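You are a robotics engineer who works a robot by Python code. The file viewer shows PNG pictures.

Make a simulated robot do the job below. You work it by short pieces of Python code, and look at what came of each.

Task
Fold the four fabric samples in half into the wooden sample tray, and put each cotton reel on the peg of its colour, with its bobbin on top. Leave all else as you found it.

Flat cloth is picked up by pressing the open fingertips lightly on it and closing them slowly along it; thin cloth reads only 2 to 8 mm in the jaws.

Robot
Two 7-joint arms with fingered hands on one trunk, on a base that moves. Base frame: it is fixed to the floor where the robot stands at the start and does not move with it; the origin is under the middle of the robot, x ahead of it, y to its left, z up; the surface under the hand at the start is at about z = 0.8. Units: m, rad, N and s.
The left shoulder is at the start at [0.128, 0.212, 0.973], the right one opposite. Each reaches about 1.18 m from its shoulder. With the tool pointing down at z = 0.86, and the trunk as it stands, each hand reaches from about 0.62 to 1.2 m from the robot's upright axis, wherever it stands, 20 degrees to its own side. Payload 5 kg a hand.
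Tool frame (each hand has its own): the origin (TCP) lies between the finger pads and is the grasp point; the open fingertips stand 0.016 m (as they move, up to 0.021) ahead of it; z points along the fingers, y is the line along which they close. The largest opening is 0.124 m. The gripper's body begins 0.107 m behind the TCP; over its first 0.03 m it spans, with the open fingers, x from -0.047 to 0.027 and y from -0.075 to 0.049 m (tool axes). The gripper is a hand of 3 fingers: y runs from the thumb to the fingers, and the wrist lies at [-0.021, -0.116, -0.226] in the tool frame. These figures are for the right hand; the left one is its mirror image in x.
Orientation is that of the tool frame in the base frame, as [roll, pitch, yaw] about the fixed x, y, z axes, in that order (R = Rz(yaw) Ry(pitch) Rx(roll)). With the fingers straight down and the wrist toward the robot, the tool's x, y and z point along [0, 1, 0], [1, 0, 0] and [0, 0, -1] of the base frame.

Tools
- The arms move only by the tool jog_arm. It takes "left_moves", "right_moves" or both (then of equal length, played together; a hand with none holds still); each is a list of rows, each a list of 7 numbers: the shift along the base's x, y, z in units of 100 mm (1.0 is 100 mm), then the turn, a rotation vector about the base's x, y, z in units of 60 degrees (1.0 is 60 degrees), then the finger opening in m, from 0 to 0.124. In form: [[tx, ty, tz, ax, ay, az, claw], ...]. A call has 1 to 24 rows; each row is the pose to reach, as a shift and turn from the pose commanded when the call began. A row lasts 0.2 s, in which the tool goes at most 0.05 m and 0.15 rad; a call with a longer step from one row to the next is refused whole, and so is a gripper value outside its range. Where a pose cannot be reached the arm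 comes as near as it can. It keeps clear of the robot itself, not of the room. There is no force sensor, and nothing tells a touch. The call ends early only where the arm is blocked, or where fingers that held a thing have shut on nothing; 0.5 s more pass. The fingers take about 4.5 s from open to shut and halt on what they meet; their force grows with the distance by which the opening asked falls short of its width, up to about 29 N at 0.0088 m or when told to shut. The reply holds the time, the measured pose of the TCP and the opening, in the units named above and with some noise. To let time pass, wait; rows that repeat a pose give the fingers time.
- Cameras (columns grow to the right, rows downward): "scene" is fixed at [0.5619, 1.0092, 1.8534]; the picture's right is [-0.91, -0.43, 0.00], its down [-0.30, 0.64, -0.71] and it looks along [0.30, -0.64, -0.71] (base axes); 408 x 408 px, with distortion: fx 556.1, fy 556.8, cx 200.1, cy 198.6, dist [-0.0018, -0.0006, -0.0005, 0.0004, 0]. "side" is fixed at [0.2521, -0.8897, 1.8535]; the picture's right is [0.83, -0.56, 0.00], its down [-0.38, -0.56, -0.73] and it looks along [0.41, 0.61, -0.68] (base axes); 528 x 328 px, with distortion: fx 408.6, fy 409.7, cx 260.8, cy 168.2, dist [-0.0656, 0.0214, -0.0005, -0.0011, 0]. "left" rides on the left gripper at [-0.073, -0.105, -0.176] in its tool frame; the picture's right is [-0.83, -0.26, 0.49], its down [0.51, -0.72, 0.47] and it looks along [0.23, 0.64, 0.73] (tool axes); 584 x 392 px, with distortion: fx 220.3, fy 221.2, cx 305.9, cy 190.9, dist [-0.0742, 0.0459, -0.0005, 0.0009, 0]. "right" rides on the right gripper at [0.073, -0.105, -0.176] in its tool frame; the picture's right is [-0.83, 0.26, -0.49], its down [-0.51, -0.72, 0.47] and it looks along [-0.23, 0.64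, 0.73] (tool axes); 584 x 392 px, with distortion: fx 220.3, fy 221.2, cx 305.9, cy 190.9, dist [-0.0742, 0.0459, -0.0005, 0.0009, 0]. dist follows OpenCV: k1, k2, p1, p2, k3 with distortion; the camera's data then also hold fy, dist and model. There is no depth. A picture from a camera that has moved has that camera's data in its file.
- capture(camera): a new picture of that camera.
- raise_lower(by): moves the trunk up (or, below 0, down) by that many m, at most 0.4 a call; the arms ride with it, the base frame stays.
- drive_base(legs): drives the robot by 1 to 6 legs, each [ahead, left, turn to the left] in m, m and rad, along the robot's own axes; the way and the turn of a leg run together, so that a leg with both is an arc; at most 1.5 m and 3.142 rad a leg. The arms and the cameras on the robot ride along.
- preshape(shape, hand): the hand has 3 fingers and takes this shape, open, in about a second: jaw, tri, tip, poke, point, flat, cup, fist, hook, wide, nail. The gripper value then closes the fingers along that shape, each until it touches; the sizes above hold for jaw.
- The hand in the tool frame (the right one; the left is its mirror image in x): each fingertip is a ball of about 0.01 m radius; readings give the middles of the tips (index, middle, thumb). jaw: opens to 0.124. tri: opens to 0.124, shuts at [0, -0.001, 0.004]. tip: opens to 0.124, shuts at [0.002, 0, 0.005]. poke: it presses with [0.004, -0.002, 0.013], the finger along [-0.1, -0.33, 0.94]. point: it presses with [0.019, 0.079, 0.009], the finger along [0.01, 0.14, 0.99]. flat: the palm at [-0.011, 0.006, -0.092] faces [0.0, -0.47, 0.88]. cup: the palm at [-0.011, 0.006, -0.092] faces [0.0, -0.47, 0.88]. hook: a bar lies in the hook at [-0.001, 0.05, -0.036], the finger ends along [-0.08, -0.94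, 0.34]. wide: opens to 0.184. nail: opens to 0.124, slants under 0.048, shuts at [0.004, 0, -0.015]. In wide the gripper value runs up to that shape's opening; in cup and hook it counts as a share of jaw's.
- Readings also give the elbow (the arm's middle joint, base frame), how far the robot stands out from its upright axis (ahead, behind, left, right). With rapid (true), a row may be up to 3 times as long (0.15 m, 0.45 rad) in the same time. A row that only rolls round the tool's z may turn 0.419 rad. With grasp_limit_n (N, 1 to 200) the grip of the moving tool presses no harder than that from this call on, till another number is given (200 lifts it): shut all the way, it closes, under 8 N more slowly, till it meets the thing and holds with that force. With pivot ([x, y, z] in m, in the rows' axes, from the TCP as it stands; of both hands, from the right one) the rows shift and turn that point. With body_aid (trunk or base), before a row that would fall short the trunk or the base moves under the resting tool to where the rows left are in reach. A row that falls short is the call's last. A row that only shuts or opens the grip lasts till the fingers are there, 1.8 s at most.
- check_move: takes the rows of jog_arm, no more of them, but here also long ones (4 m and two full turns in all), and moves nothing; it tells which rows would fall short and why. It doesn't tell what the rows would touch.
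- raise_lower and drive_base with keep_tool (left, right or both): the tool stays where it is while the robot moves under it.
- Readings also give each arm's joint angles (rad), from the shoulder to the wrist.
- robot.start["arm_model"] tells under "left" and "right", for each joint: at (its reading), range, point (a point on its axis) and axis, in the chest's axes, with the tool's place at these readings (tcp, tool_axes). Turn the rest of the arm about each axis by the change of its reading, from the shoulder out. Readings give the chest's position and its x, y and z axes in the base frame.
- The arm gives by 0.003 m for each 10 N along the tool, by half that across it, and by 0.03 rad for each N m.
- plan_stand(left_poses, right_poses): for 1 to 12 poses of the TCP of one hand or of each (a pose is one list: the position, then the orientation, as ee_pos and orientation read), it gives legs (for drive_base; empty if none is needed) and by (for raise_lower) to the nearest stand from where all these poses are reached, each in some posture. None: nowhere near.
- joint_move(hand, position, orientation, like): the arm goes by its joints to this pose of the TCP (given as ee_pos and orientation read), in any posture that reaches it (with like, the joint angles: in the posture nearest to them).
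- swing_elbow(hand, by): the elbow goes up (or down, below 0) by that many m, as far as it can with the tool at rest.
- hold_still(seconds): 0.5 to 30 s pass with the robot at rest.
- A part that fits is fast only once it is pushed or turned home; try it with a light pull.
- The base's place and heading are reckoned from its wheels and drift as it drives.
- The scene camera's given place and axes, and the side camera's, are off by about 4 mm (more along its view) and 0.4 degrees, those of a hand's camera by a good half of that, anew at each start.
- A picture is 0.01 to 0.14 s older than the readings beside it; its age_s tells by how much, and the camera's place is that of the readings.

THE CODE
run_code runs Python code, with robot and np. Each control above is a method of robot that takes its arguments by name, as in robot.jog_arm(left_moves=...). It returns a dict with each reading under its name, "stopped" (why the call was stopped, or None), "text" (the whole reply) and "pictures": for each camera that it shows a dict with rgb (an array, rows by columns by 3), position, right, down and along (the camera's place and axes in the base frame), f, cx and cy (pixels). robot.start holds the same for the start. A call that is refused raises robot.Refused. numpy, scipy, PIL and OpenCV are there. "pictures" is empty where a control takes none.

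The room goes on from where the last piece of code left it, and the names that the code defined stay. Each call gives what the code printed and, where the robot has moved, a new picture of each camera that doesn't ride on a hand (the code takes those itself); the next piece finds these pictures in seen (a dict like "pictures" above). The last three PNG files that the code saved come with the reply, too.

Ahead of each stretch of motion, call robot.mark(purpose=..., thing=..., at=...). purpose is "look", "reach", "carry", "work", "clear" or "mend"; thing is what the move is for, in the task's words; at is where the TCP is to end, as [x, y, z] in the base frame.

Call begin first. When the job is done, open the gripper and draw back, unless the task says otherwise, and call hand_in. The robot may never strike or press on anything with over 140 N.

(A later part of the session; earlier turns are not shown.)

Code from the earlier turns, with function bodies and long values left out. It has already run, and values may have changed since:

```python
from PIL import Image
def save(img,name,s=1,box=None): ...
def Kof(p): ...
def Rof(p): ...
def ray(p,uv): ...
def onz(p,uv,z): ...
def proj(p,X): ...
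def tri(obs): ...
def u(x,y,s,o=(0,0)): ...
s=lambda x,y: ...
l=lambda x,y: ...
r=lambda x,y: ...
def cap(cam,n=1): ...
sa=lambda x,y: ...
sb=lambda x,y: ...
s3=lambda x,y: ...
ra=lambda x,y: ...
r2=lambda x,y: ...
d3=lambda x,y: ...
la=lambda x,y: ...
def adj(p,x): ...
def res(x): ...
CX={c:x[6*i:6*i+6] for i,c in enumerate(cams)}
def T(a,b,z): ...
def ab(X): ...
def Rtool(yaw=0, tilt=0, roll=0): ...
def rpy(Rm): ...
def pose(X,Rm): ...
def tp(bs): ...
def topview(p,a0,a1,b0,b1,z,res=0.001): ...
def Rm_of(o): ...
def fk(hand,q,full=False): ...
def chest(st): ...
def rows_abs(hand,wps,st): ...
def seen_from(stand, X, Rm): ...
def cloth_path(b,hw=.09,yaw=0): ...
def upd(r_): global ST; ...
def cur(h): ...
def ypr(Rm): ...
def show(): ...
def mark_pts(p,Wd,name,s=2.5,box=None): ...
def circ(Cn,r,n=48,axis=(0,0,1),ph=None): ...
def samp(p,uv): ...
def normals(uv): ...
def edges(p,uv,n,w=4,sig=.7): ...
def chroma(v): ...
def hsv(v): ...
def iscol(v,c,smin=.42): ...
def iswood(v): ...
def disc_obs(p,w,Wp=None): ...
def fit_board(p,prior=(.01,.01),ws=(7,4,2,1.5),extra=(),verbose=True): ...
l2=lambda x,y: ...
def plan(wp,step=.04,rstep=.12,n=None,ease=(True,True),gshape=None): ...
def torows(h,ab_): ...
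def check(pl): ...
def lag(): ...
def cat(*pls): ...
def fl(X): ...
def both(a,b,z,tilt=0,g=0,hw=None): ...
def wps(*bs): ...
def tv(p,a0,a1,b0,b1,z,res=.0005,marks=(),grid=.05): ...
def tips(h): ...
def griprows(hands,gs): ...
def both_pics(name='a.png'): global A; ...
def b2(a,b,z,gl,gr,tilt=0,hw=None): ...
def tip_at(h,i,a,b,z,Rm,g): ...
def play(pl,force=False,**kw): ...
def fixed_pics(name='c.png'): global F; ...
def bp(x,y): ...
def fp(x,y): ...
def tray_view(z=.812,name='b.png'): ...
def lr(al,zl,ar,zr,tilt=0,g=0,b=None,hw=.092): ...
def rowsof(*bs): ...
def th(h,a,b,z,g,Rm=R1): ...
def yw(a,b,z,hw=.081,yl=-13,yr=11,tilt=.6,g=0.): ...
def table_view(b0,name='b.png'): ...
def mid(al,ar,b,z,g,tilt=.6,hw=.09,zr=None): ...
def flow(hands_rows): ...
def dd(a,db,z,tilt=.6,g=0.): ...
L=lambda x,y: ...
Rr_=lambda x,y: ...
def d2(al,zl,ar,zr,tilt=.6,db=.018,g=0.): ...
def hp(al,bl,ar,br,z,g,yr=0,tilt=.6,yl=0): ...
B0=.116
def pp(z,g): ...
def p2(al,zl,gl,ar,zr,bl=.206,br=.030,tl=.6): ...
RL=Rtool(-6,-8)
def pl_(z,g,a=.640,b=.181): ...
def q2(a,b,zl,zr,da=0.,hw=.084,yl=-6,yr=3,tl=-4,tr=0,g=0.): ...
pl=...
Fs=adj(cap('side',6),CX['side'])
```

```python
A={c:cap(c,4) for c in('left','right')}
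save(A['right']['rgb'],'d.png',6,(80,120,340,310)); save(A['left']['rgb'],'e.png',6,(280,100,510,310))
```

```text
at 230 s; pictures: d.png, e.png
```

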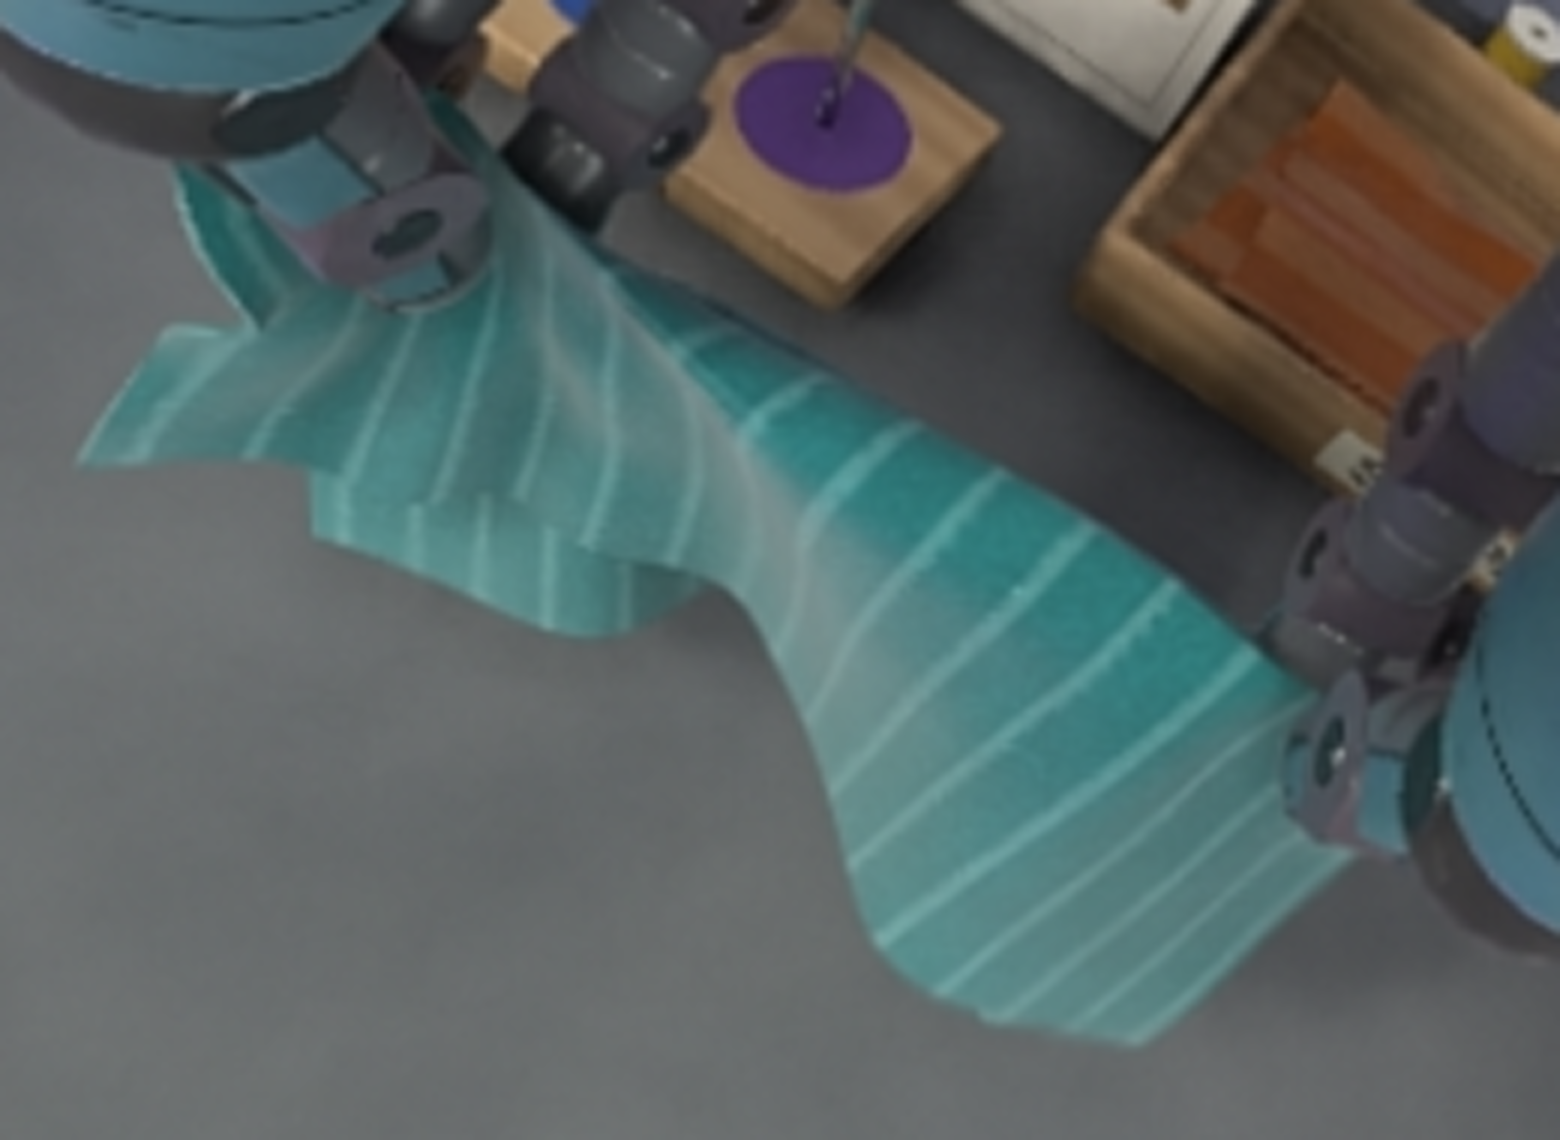

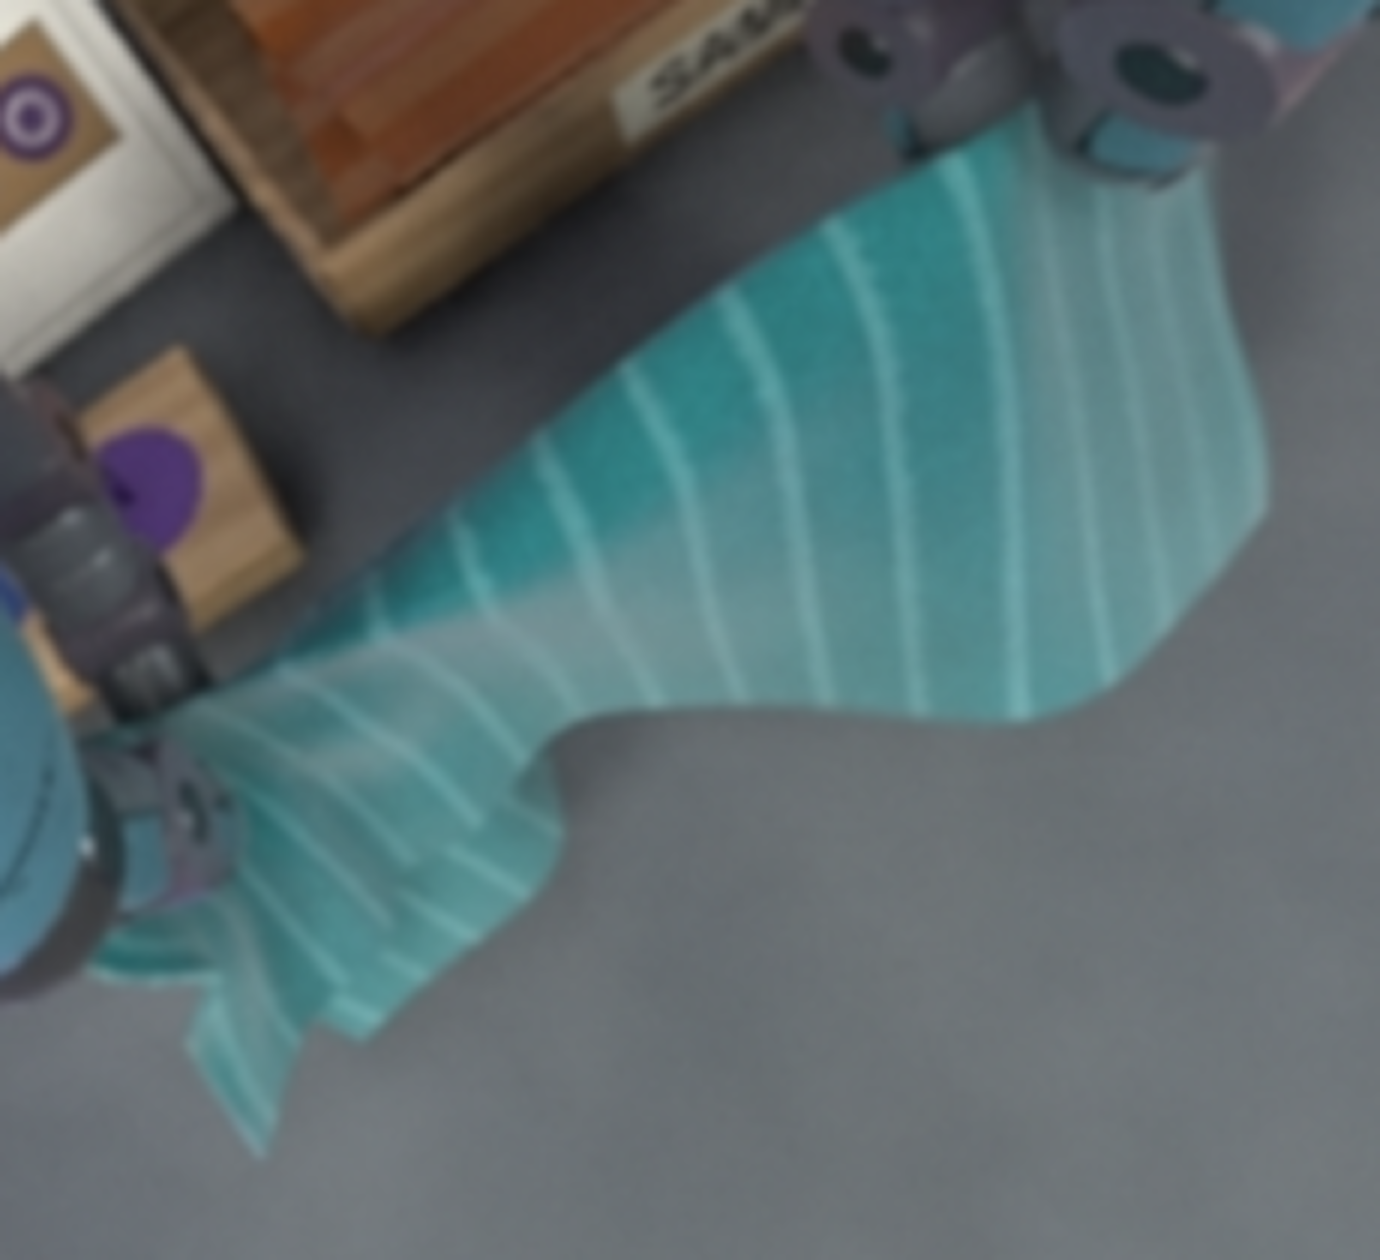

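```python
BT=-.127
robot.mark(purpose='carry',thing='teal fabric sample',at=list(T(.96,BT,.85)))
pl=plan(wps(q2(.72,-.085,.92,.96,-.004,.083),q2(.785,BT,.897,.938,-.003,.0825),q2(.875,BT,.882,.91,-.012,.083,tl=-8,tr=-4),q2(.932,BT,.862,.873,-.022,.0835,tl=-13,tr=-9),q2(.972,BT,.85,.85,-.03,.083,tl=-18,tr=-12)),step=.016)
print(len(pl['left']),check(pl))
try: play(pl)
except RuntimeError as e: print(e)
print(lag()); show(); both_pics(); fixed_pics(); tray_view(.82)
```

```text
28 every row is in reach
{'left': array([ 0.3,  0.2, -1.2]), 'right': array([-0.3,  0.1, -0.4])}
left abz [ 0.9423 -0.0438  0.8488] yaw,tilt,roll [ -6.22 -17.68   0.11] grip 0.0003 elbow [0.577 0.275 1.04 ] q [2.45, -0.257, -1.52, 0.555, 1.417, -1.443, 0.707]
    tips [[-0.0086, 0.0195, 0.0035], [0.0171, -0.0014, 0.0044], [-0.0033, -0.0007, 0.0018]]
right abz [ 0.9717 -0.2099  0.8496] yaw,tilt,roll [  3.29 -11.66   0.  ] grip 0.0 elbow [ 0.49  -0.31   0.957] q [2.22, 0.789, -1.103, 1.101, 1.236, -1.473, 0.192]
    tips [[0.0101, 0.0077, 0.0065], [-0.0143, -0.0034, -0.0002], [-0.0001, -0.0046, 0.002]]
t 237.2 stopped None base [0.0687, 0.2061, -0.299] chest [0.1736, 0.1745, 0.9845]
at 238 s; pictures: scene, side, a.png, c.png, b.png
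```

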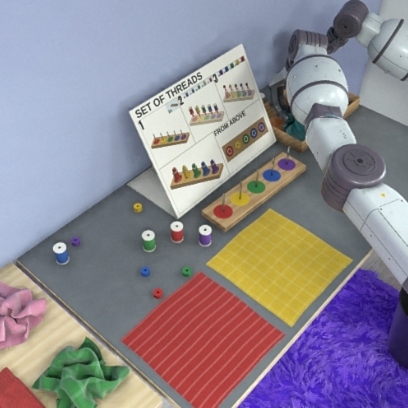

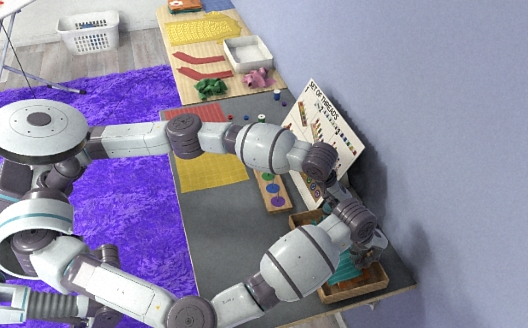

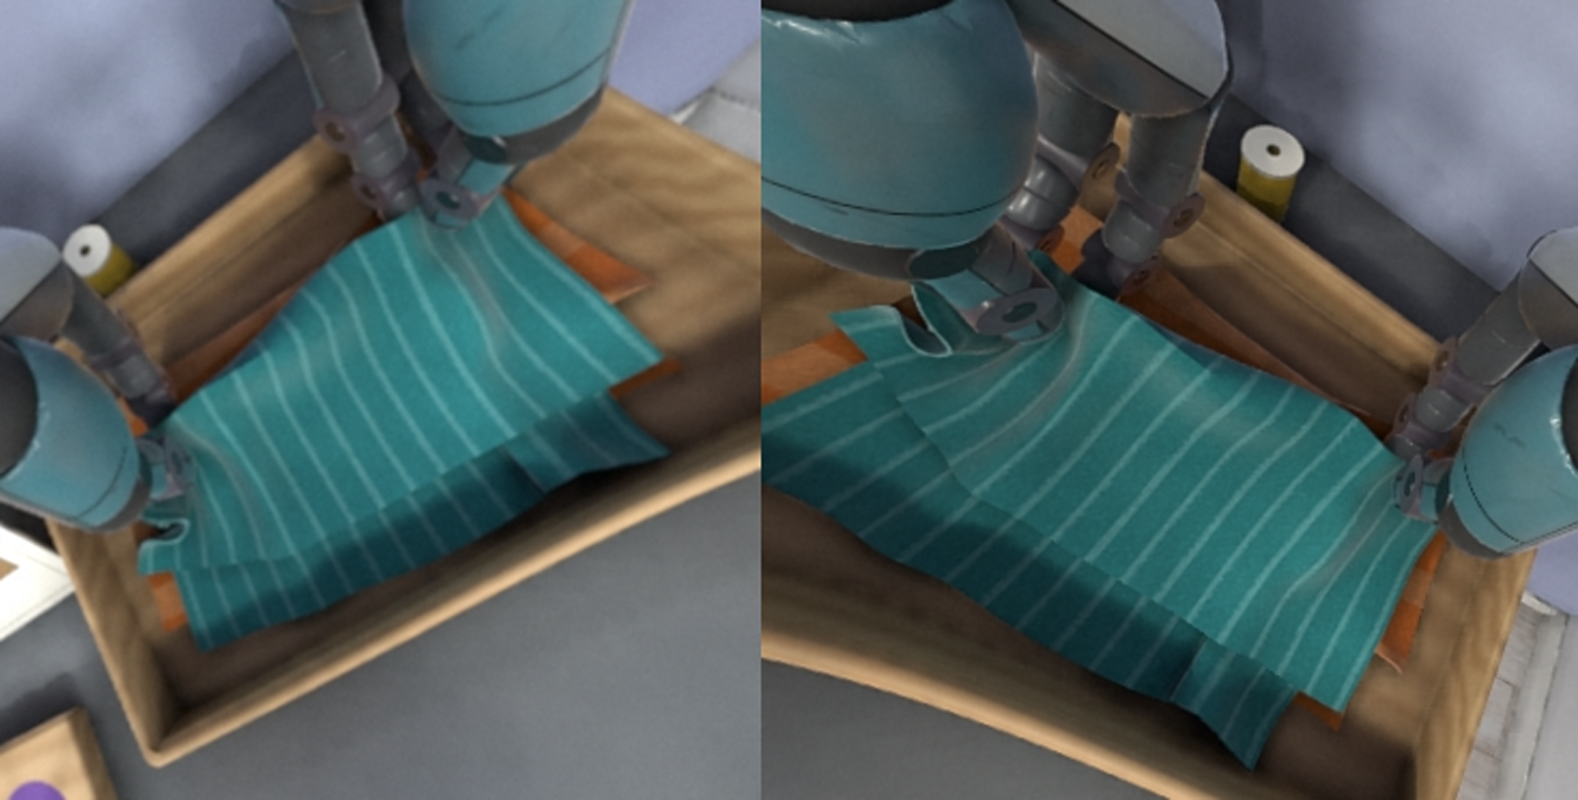

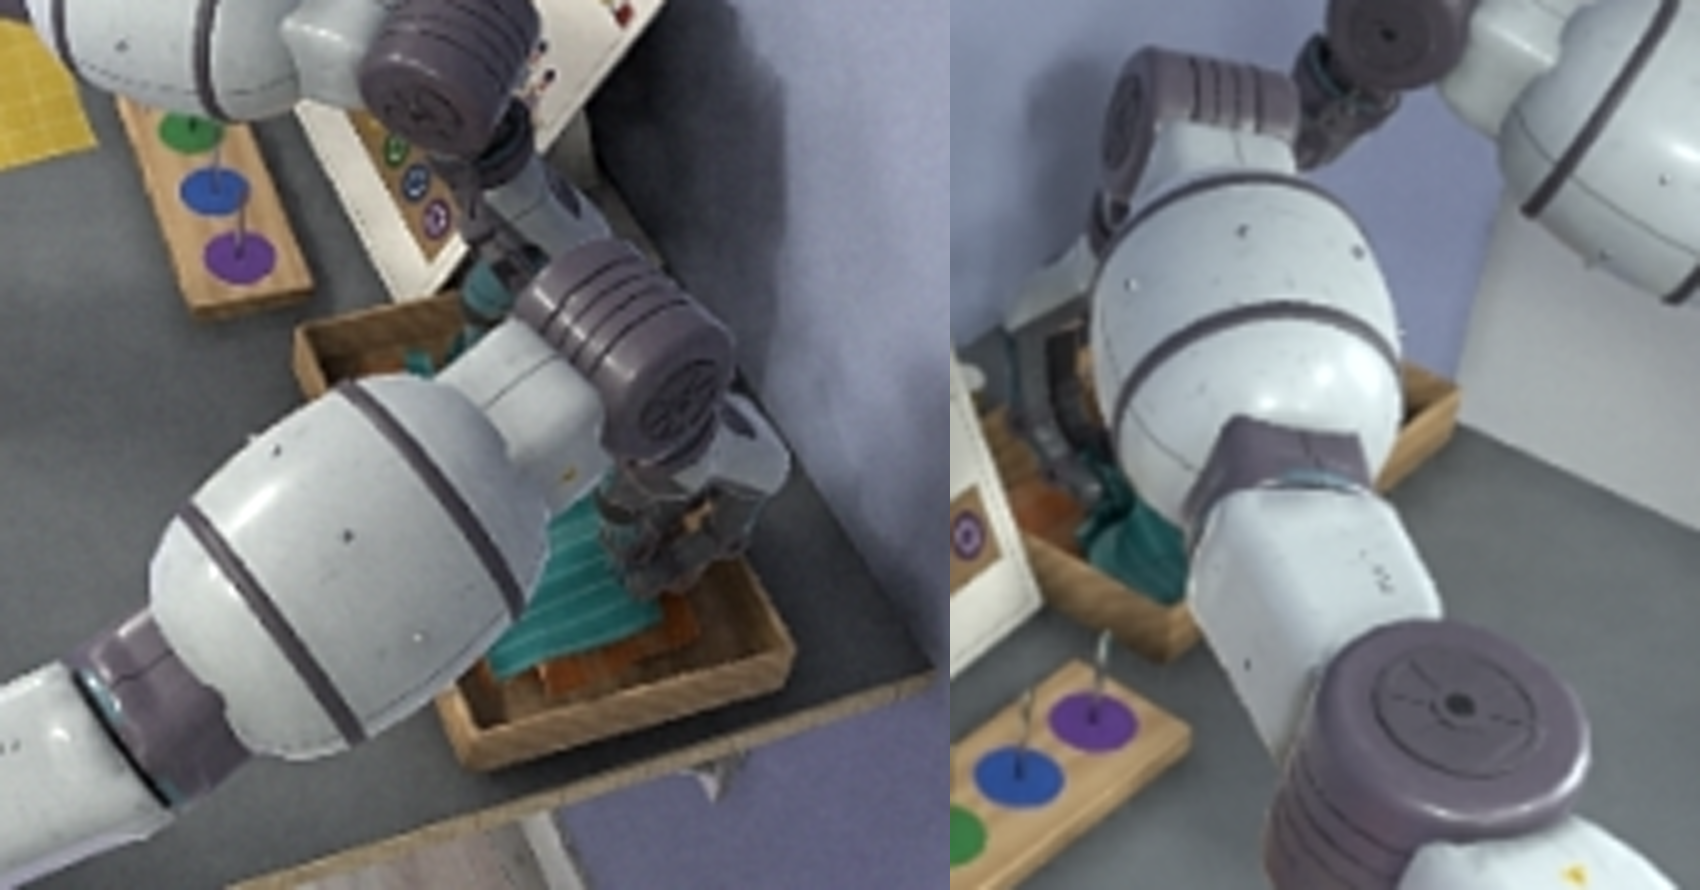

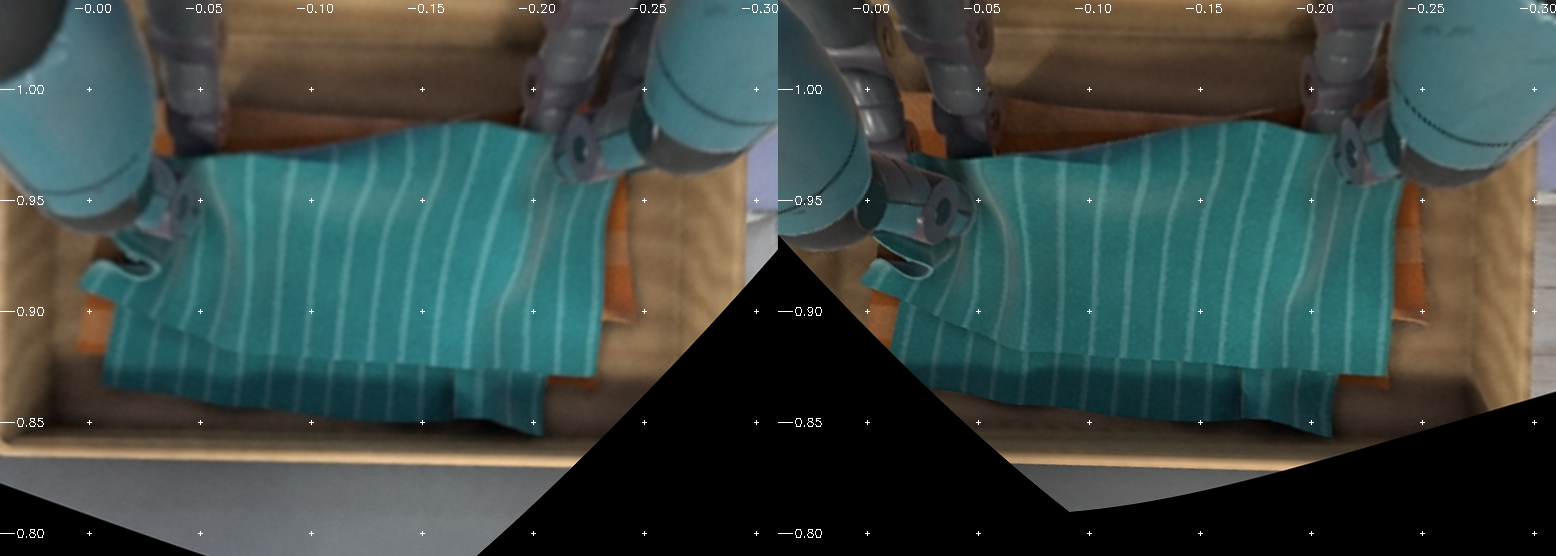

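```python
robot.mark(purpose='mend',thing='teal fabric sample',at=list(T(.87,BT,.96)))
pl=plan(wps(q2(.93,BT,.878,.905,-.018,.083,tl=-11,tr=-7),q2(.885,BT,.908,.948,-.005,.0815,tl=-5,tr=-1),q2(.865,BT,.917,.962,0,.081,tl=0,tr=2)),step=.018)
print(len(pl['left']),check(pl))
try: play(pl)
except RuntimeError as e: print(e)
print(lag()); show(); both_pics(); fixed_pics()
```

```text
11 every row is in reach
{'left': array([ 0.7, -0.3, -0.7]), 'right': array([-0.3,  0.1, -0.5])}
left abz [ 0.8657 -0.0463  0.9163] yaw,tilt,roll [-5.82  0.09 -0.17] grip 0.0003 elbow [0.589 0.398 1.103] q [2.583, 0.003, -1.588, 1.271, 1.244, -1.384, 1.208]
    tips [[-0.0088, 0.0197, 0.0035], [0.0171, -0.0014, 0.0044], [-0.0033, -0.0007, 0.0018]]
right abz [ 0.8647 -0.2079  0.9615] yaw,tilt,roll [ 2.89  1.92 -0.23] grip 0.0 elbow [ 0.389 -0.396  0.97 ] q [2.225, 1.066, -0.998, 1.604, 1.251, -1.459, 0.41]
    tips [[0.0101, 0.0077, 0.0065], [-0.0143, -0.0034, -0.0002], [-0.0001, -0.0046, 0.002]]
t 241.3 stopped None base [0.0687, 0.2061, -0.299] chest [0.1738, 0.1746, 0.9843]
at 243 s; pictures: scene, side, a.png, c.png
```

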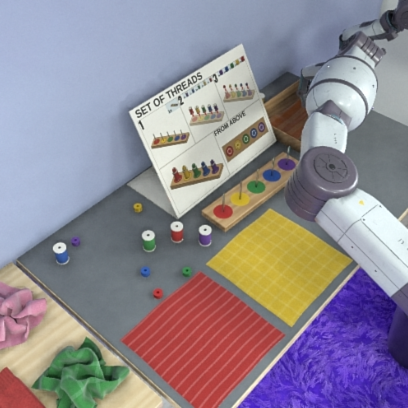

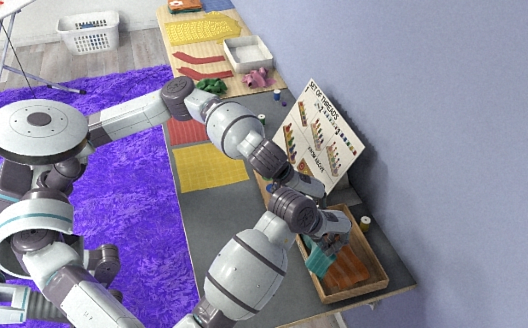

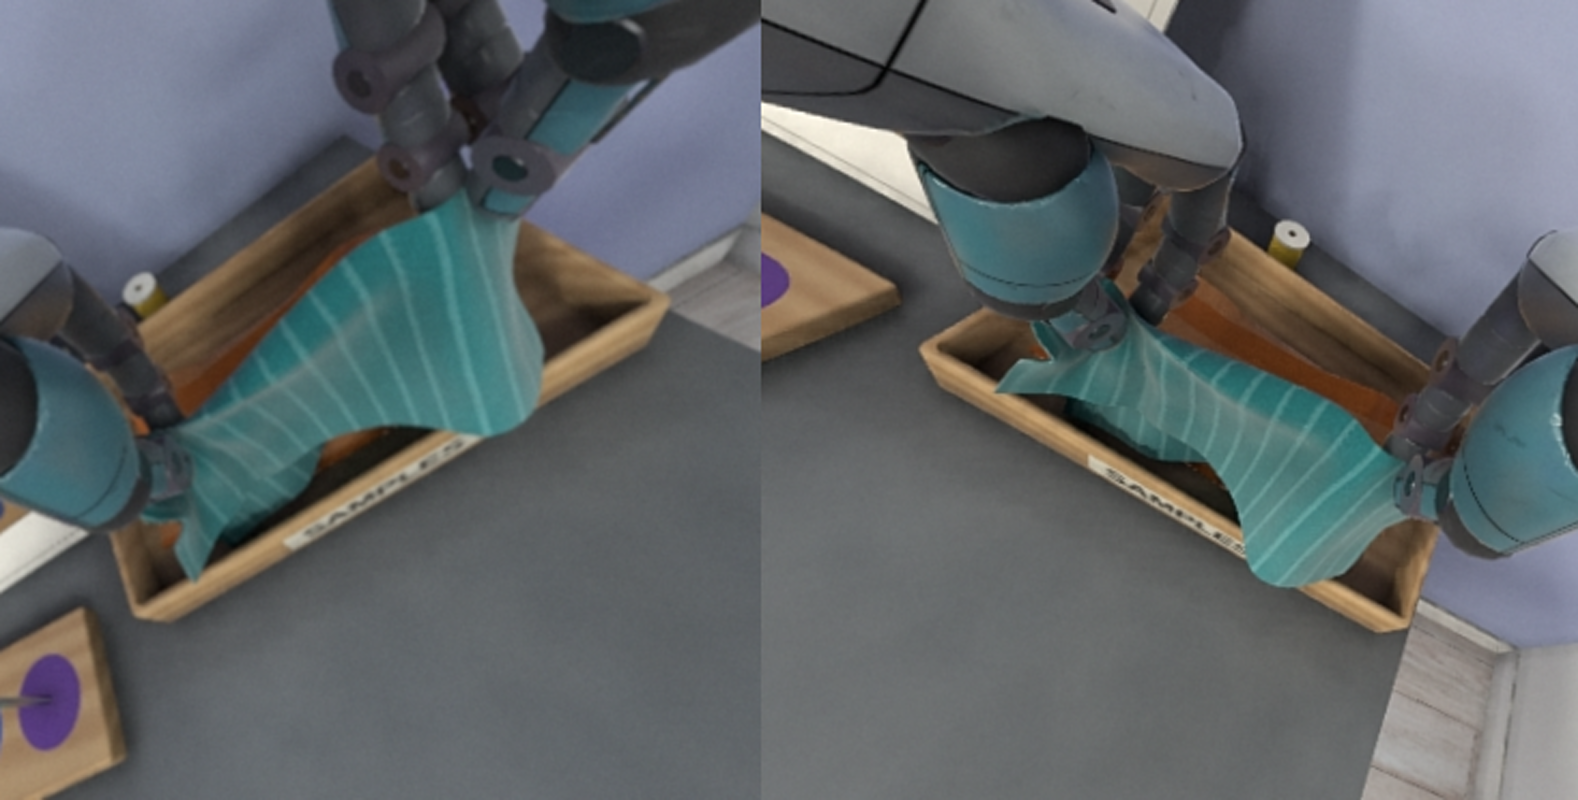

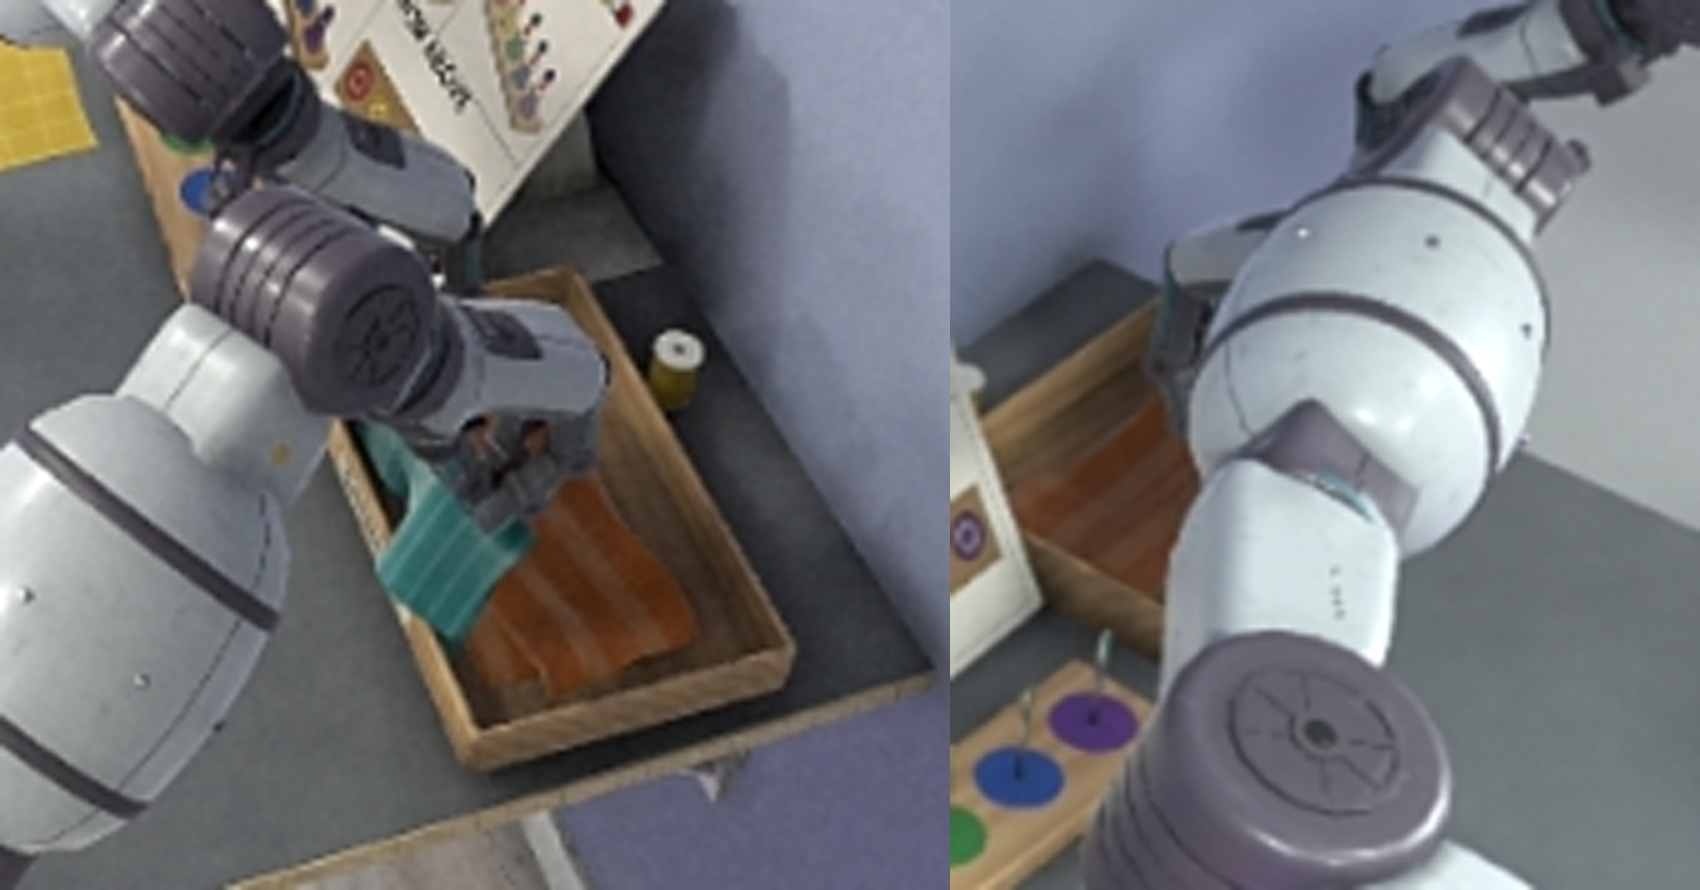

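```python
pl=plan(wps(q2(.83,BT,.911,.955,0,.081,tl=0,tr=2),q2(.805,BT,.905,.948,0,.081,tl=0,tr=2),q2(.795,BT,.89,.933,0,.081,tl=0,tr=2)),step=.014)
print(len(pl['left']),check(pl))
try: play(pl)
except RuntimeError as e: print(e)
print(lag()); show(); both_pics(); fixed_pics()
```

```text
8 every row is in reach
{'left': array([-0.1, -0. , -0.4]), 'right': array([-0.6,  0.3, -0.5])}
left abz [ 0.7949 -0.046   0.8896] yaw,tilt,roll [-5.82  0.09 -0.17] grip 0.0003 elbow [0.59  0.421 1.101] q [2.578, 0.054, -1.597, 1.499, 1.213, -1.436, 1.381]
    tips [[-0.0088, 0.0197, 0.0035], [0.0171, -0.0014, 0.0044], [-0.0033, -0.0007, 0.0018]]
right abz [ 0.7944 -0.2077  0.9325] yaw,tilt,roll [ 2.89  1.92 -0.23] grip 0.0 elbow [ 0.325 -0.432  0.963] q [2.155, 1.218, -0.988, 1.822, 1.292, -1.422, 0.501]
    tips [[0.0101, 0.0077, 0.0065], [-0.0143, -0.0034, -0.0002], [-0.0001, -0.0046, 0.002]]
t 247.4 stopped None base [0.0687, 0.2061, -0.299] chest [0.1731, 0.1745, 0.985]
at 248 s; pictures: scene, side, a.png, c.png
```

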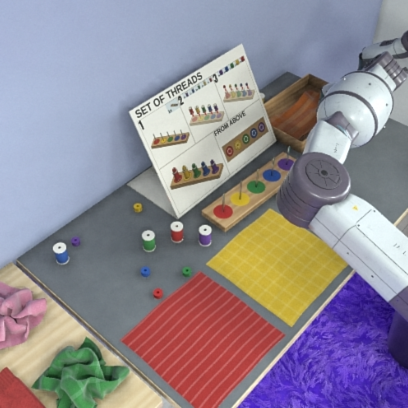

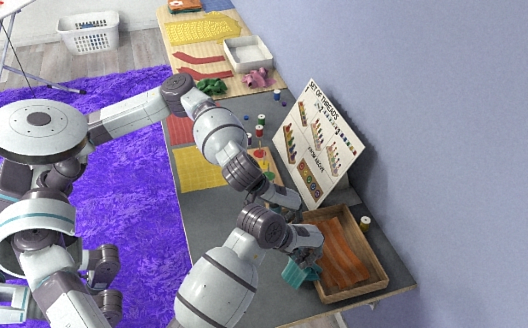

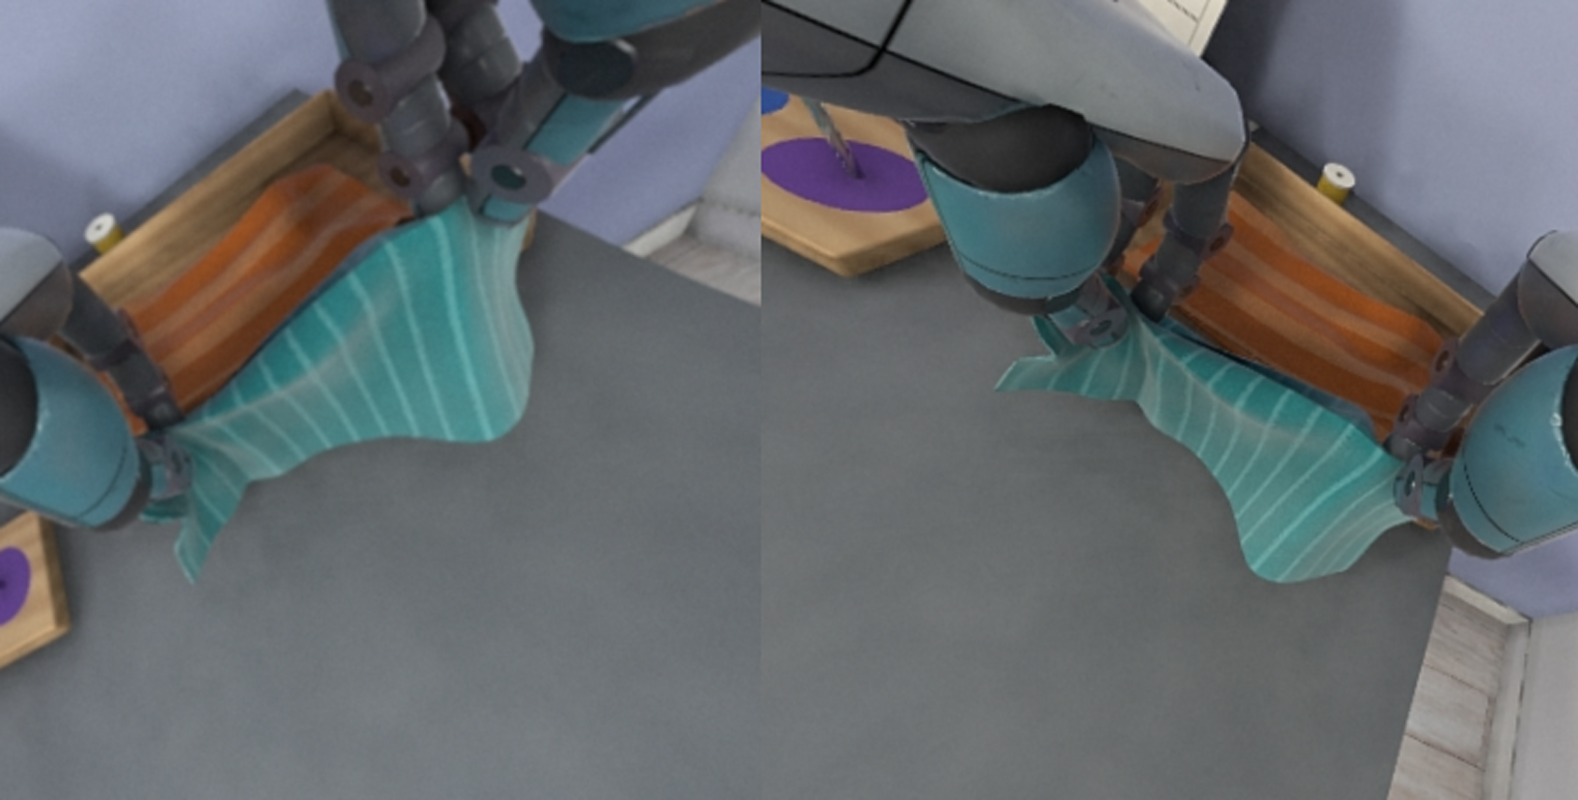

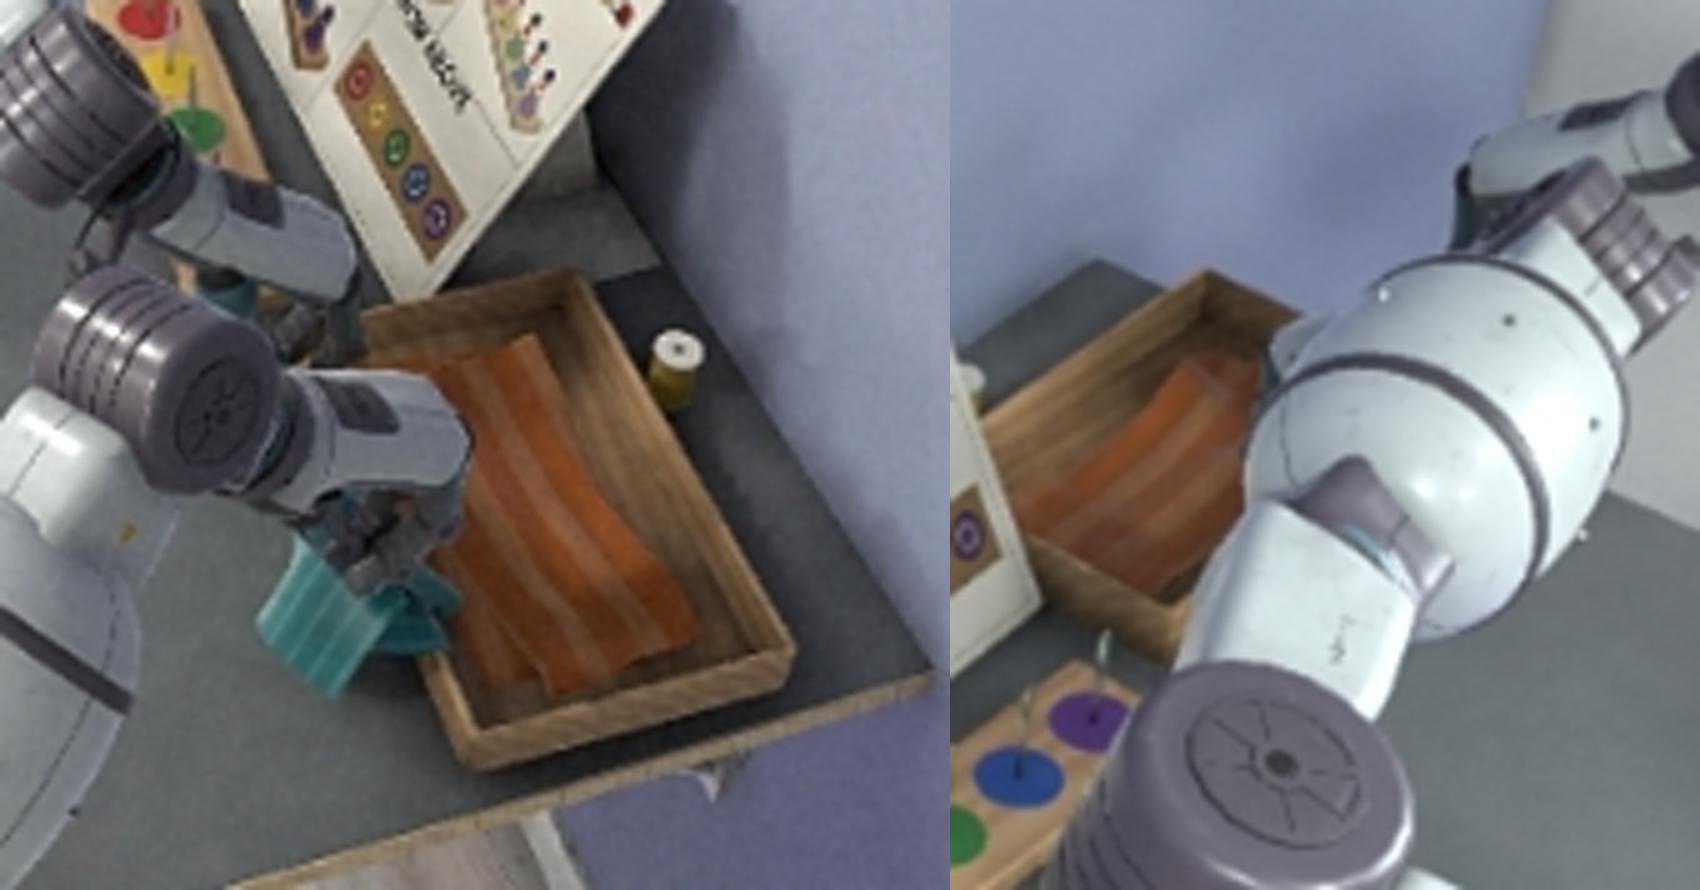

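```python
pl=plan(wps(q2(.772,BT,.874,.917,.005,.081,tl=0,tr=2),q2(.783,BT,.853,.885,.002,.082,tl=0,tr=1,yl=-7,yr=4),q2(.802,BT,.838,.853,-.006,.083,tl=0,tr=0,yl=-8,yr=6)),step=.012)
print(len(pl['left']),check(pl))
try: play(pl)
except RuntimeError as e: print(e)
print(lag()); show(); both_pics(); fixed_pics()
def view(a0,a1,b0,b1,z=.8035,name='b.png',res=.00045):
    mk=tips('left')+tips('right')
    Image.fromarray(np.hstack([tv(A[c],a0,a1,b0,b1,z,res=res,marks=mk) for c in('left','right')])).save(name)
view(.66,.95,-.30,.04)
```

```text
11 every row is in reach
{'left': array([ 0. , -0.8, -1. ]), 'right': array([-0.1, -0.2, -0.7])}
left abz [ 0.796  -0.0448  0.837 ] yaw,tilt,roll [-8.   -0.02 -0.06] grip 0.0003 elbow [0.597 0.427 1.073] q [2.512, 0.066, -1.635, 1.531, 1.15, -1.382, 1.388]
    tips [[-0.0088, 0.0197, 0.0035], [0.0171, -0.0014, 0.0044], [-0.0033, -0.0007, 0.0018]]
right abz [ 0.8019 -0.2102  0.8523] yaw,tilt,roll [ 5.98  0.32 -0.11] grip 0.0 elbow [ 0.313 -0.436  0.942] q [2.025, 1.239, -1.009, 1.822, 1.276, -1.295, 0.447]
    tips [[0.0101, 0.0077, 0.0065], [-0.0143, -0.0034, -0.0002], [-0.0001, -0.0046, 0.002]]
t 250.2 stopped None base [0.0686, 0.206, -0.299] chest [0.1723, 0.1747, 0.9874]
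at 251 s; pictures: scene, side, a.png, c.png, b.png
```

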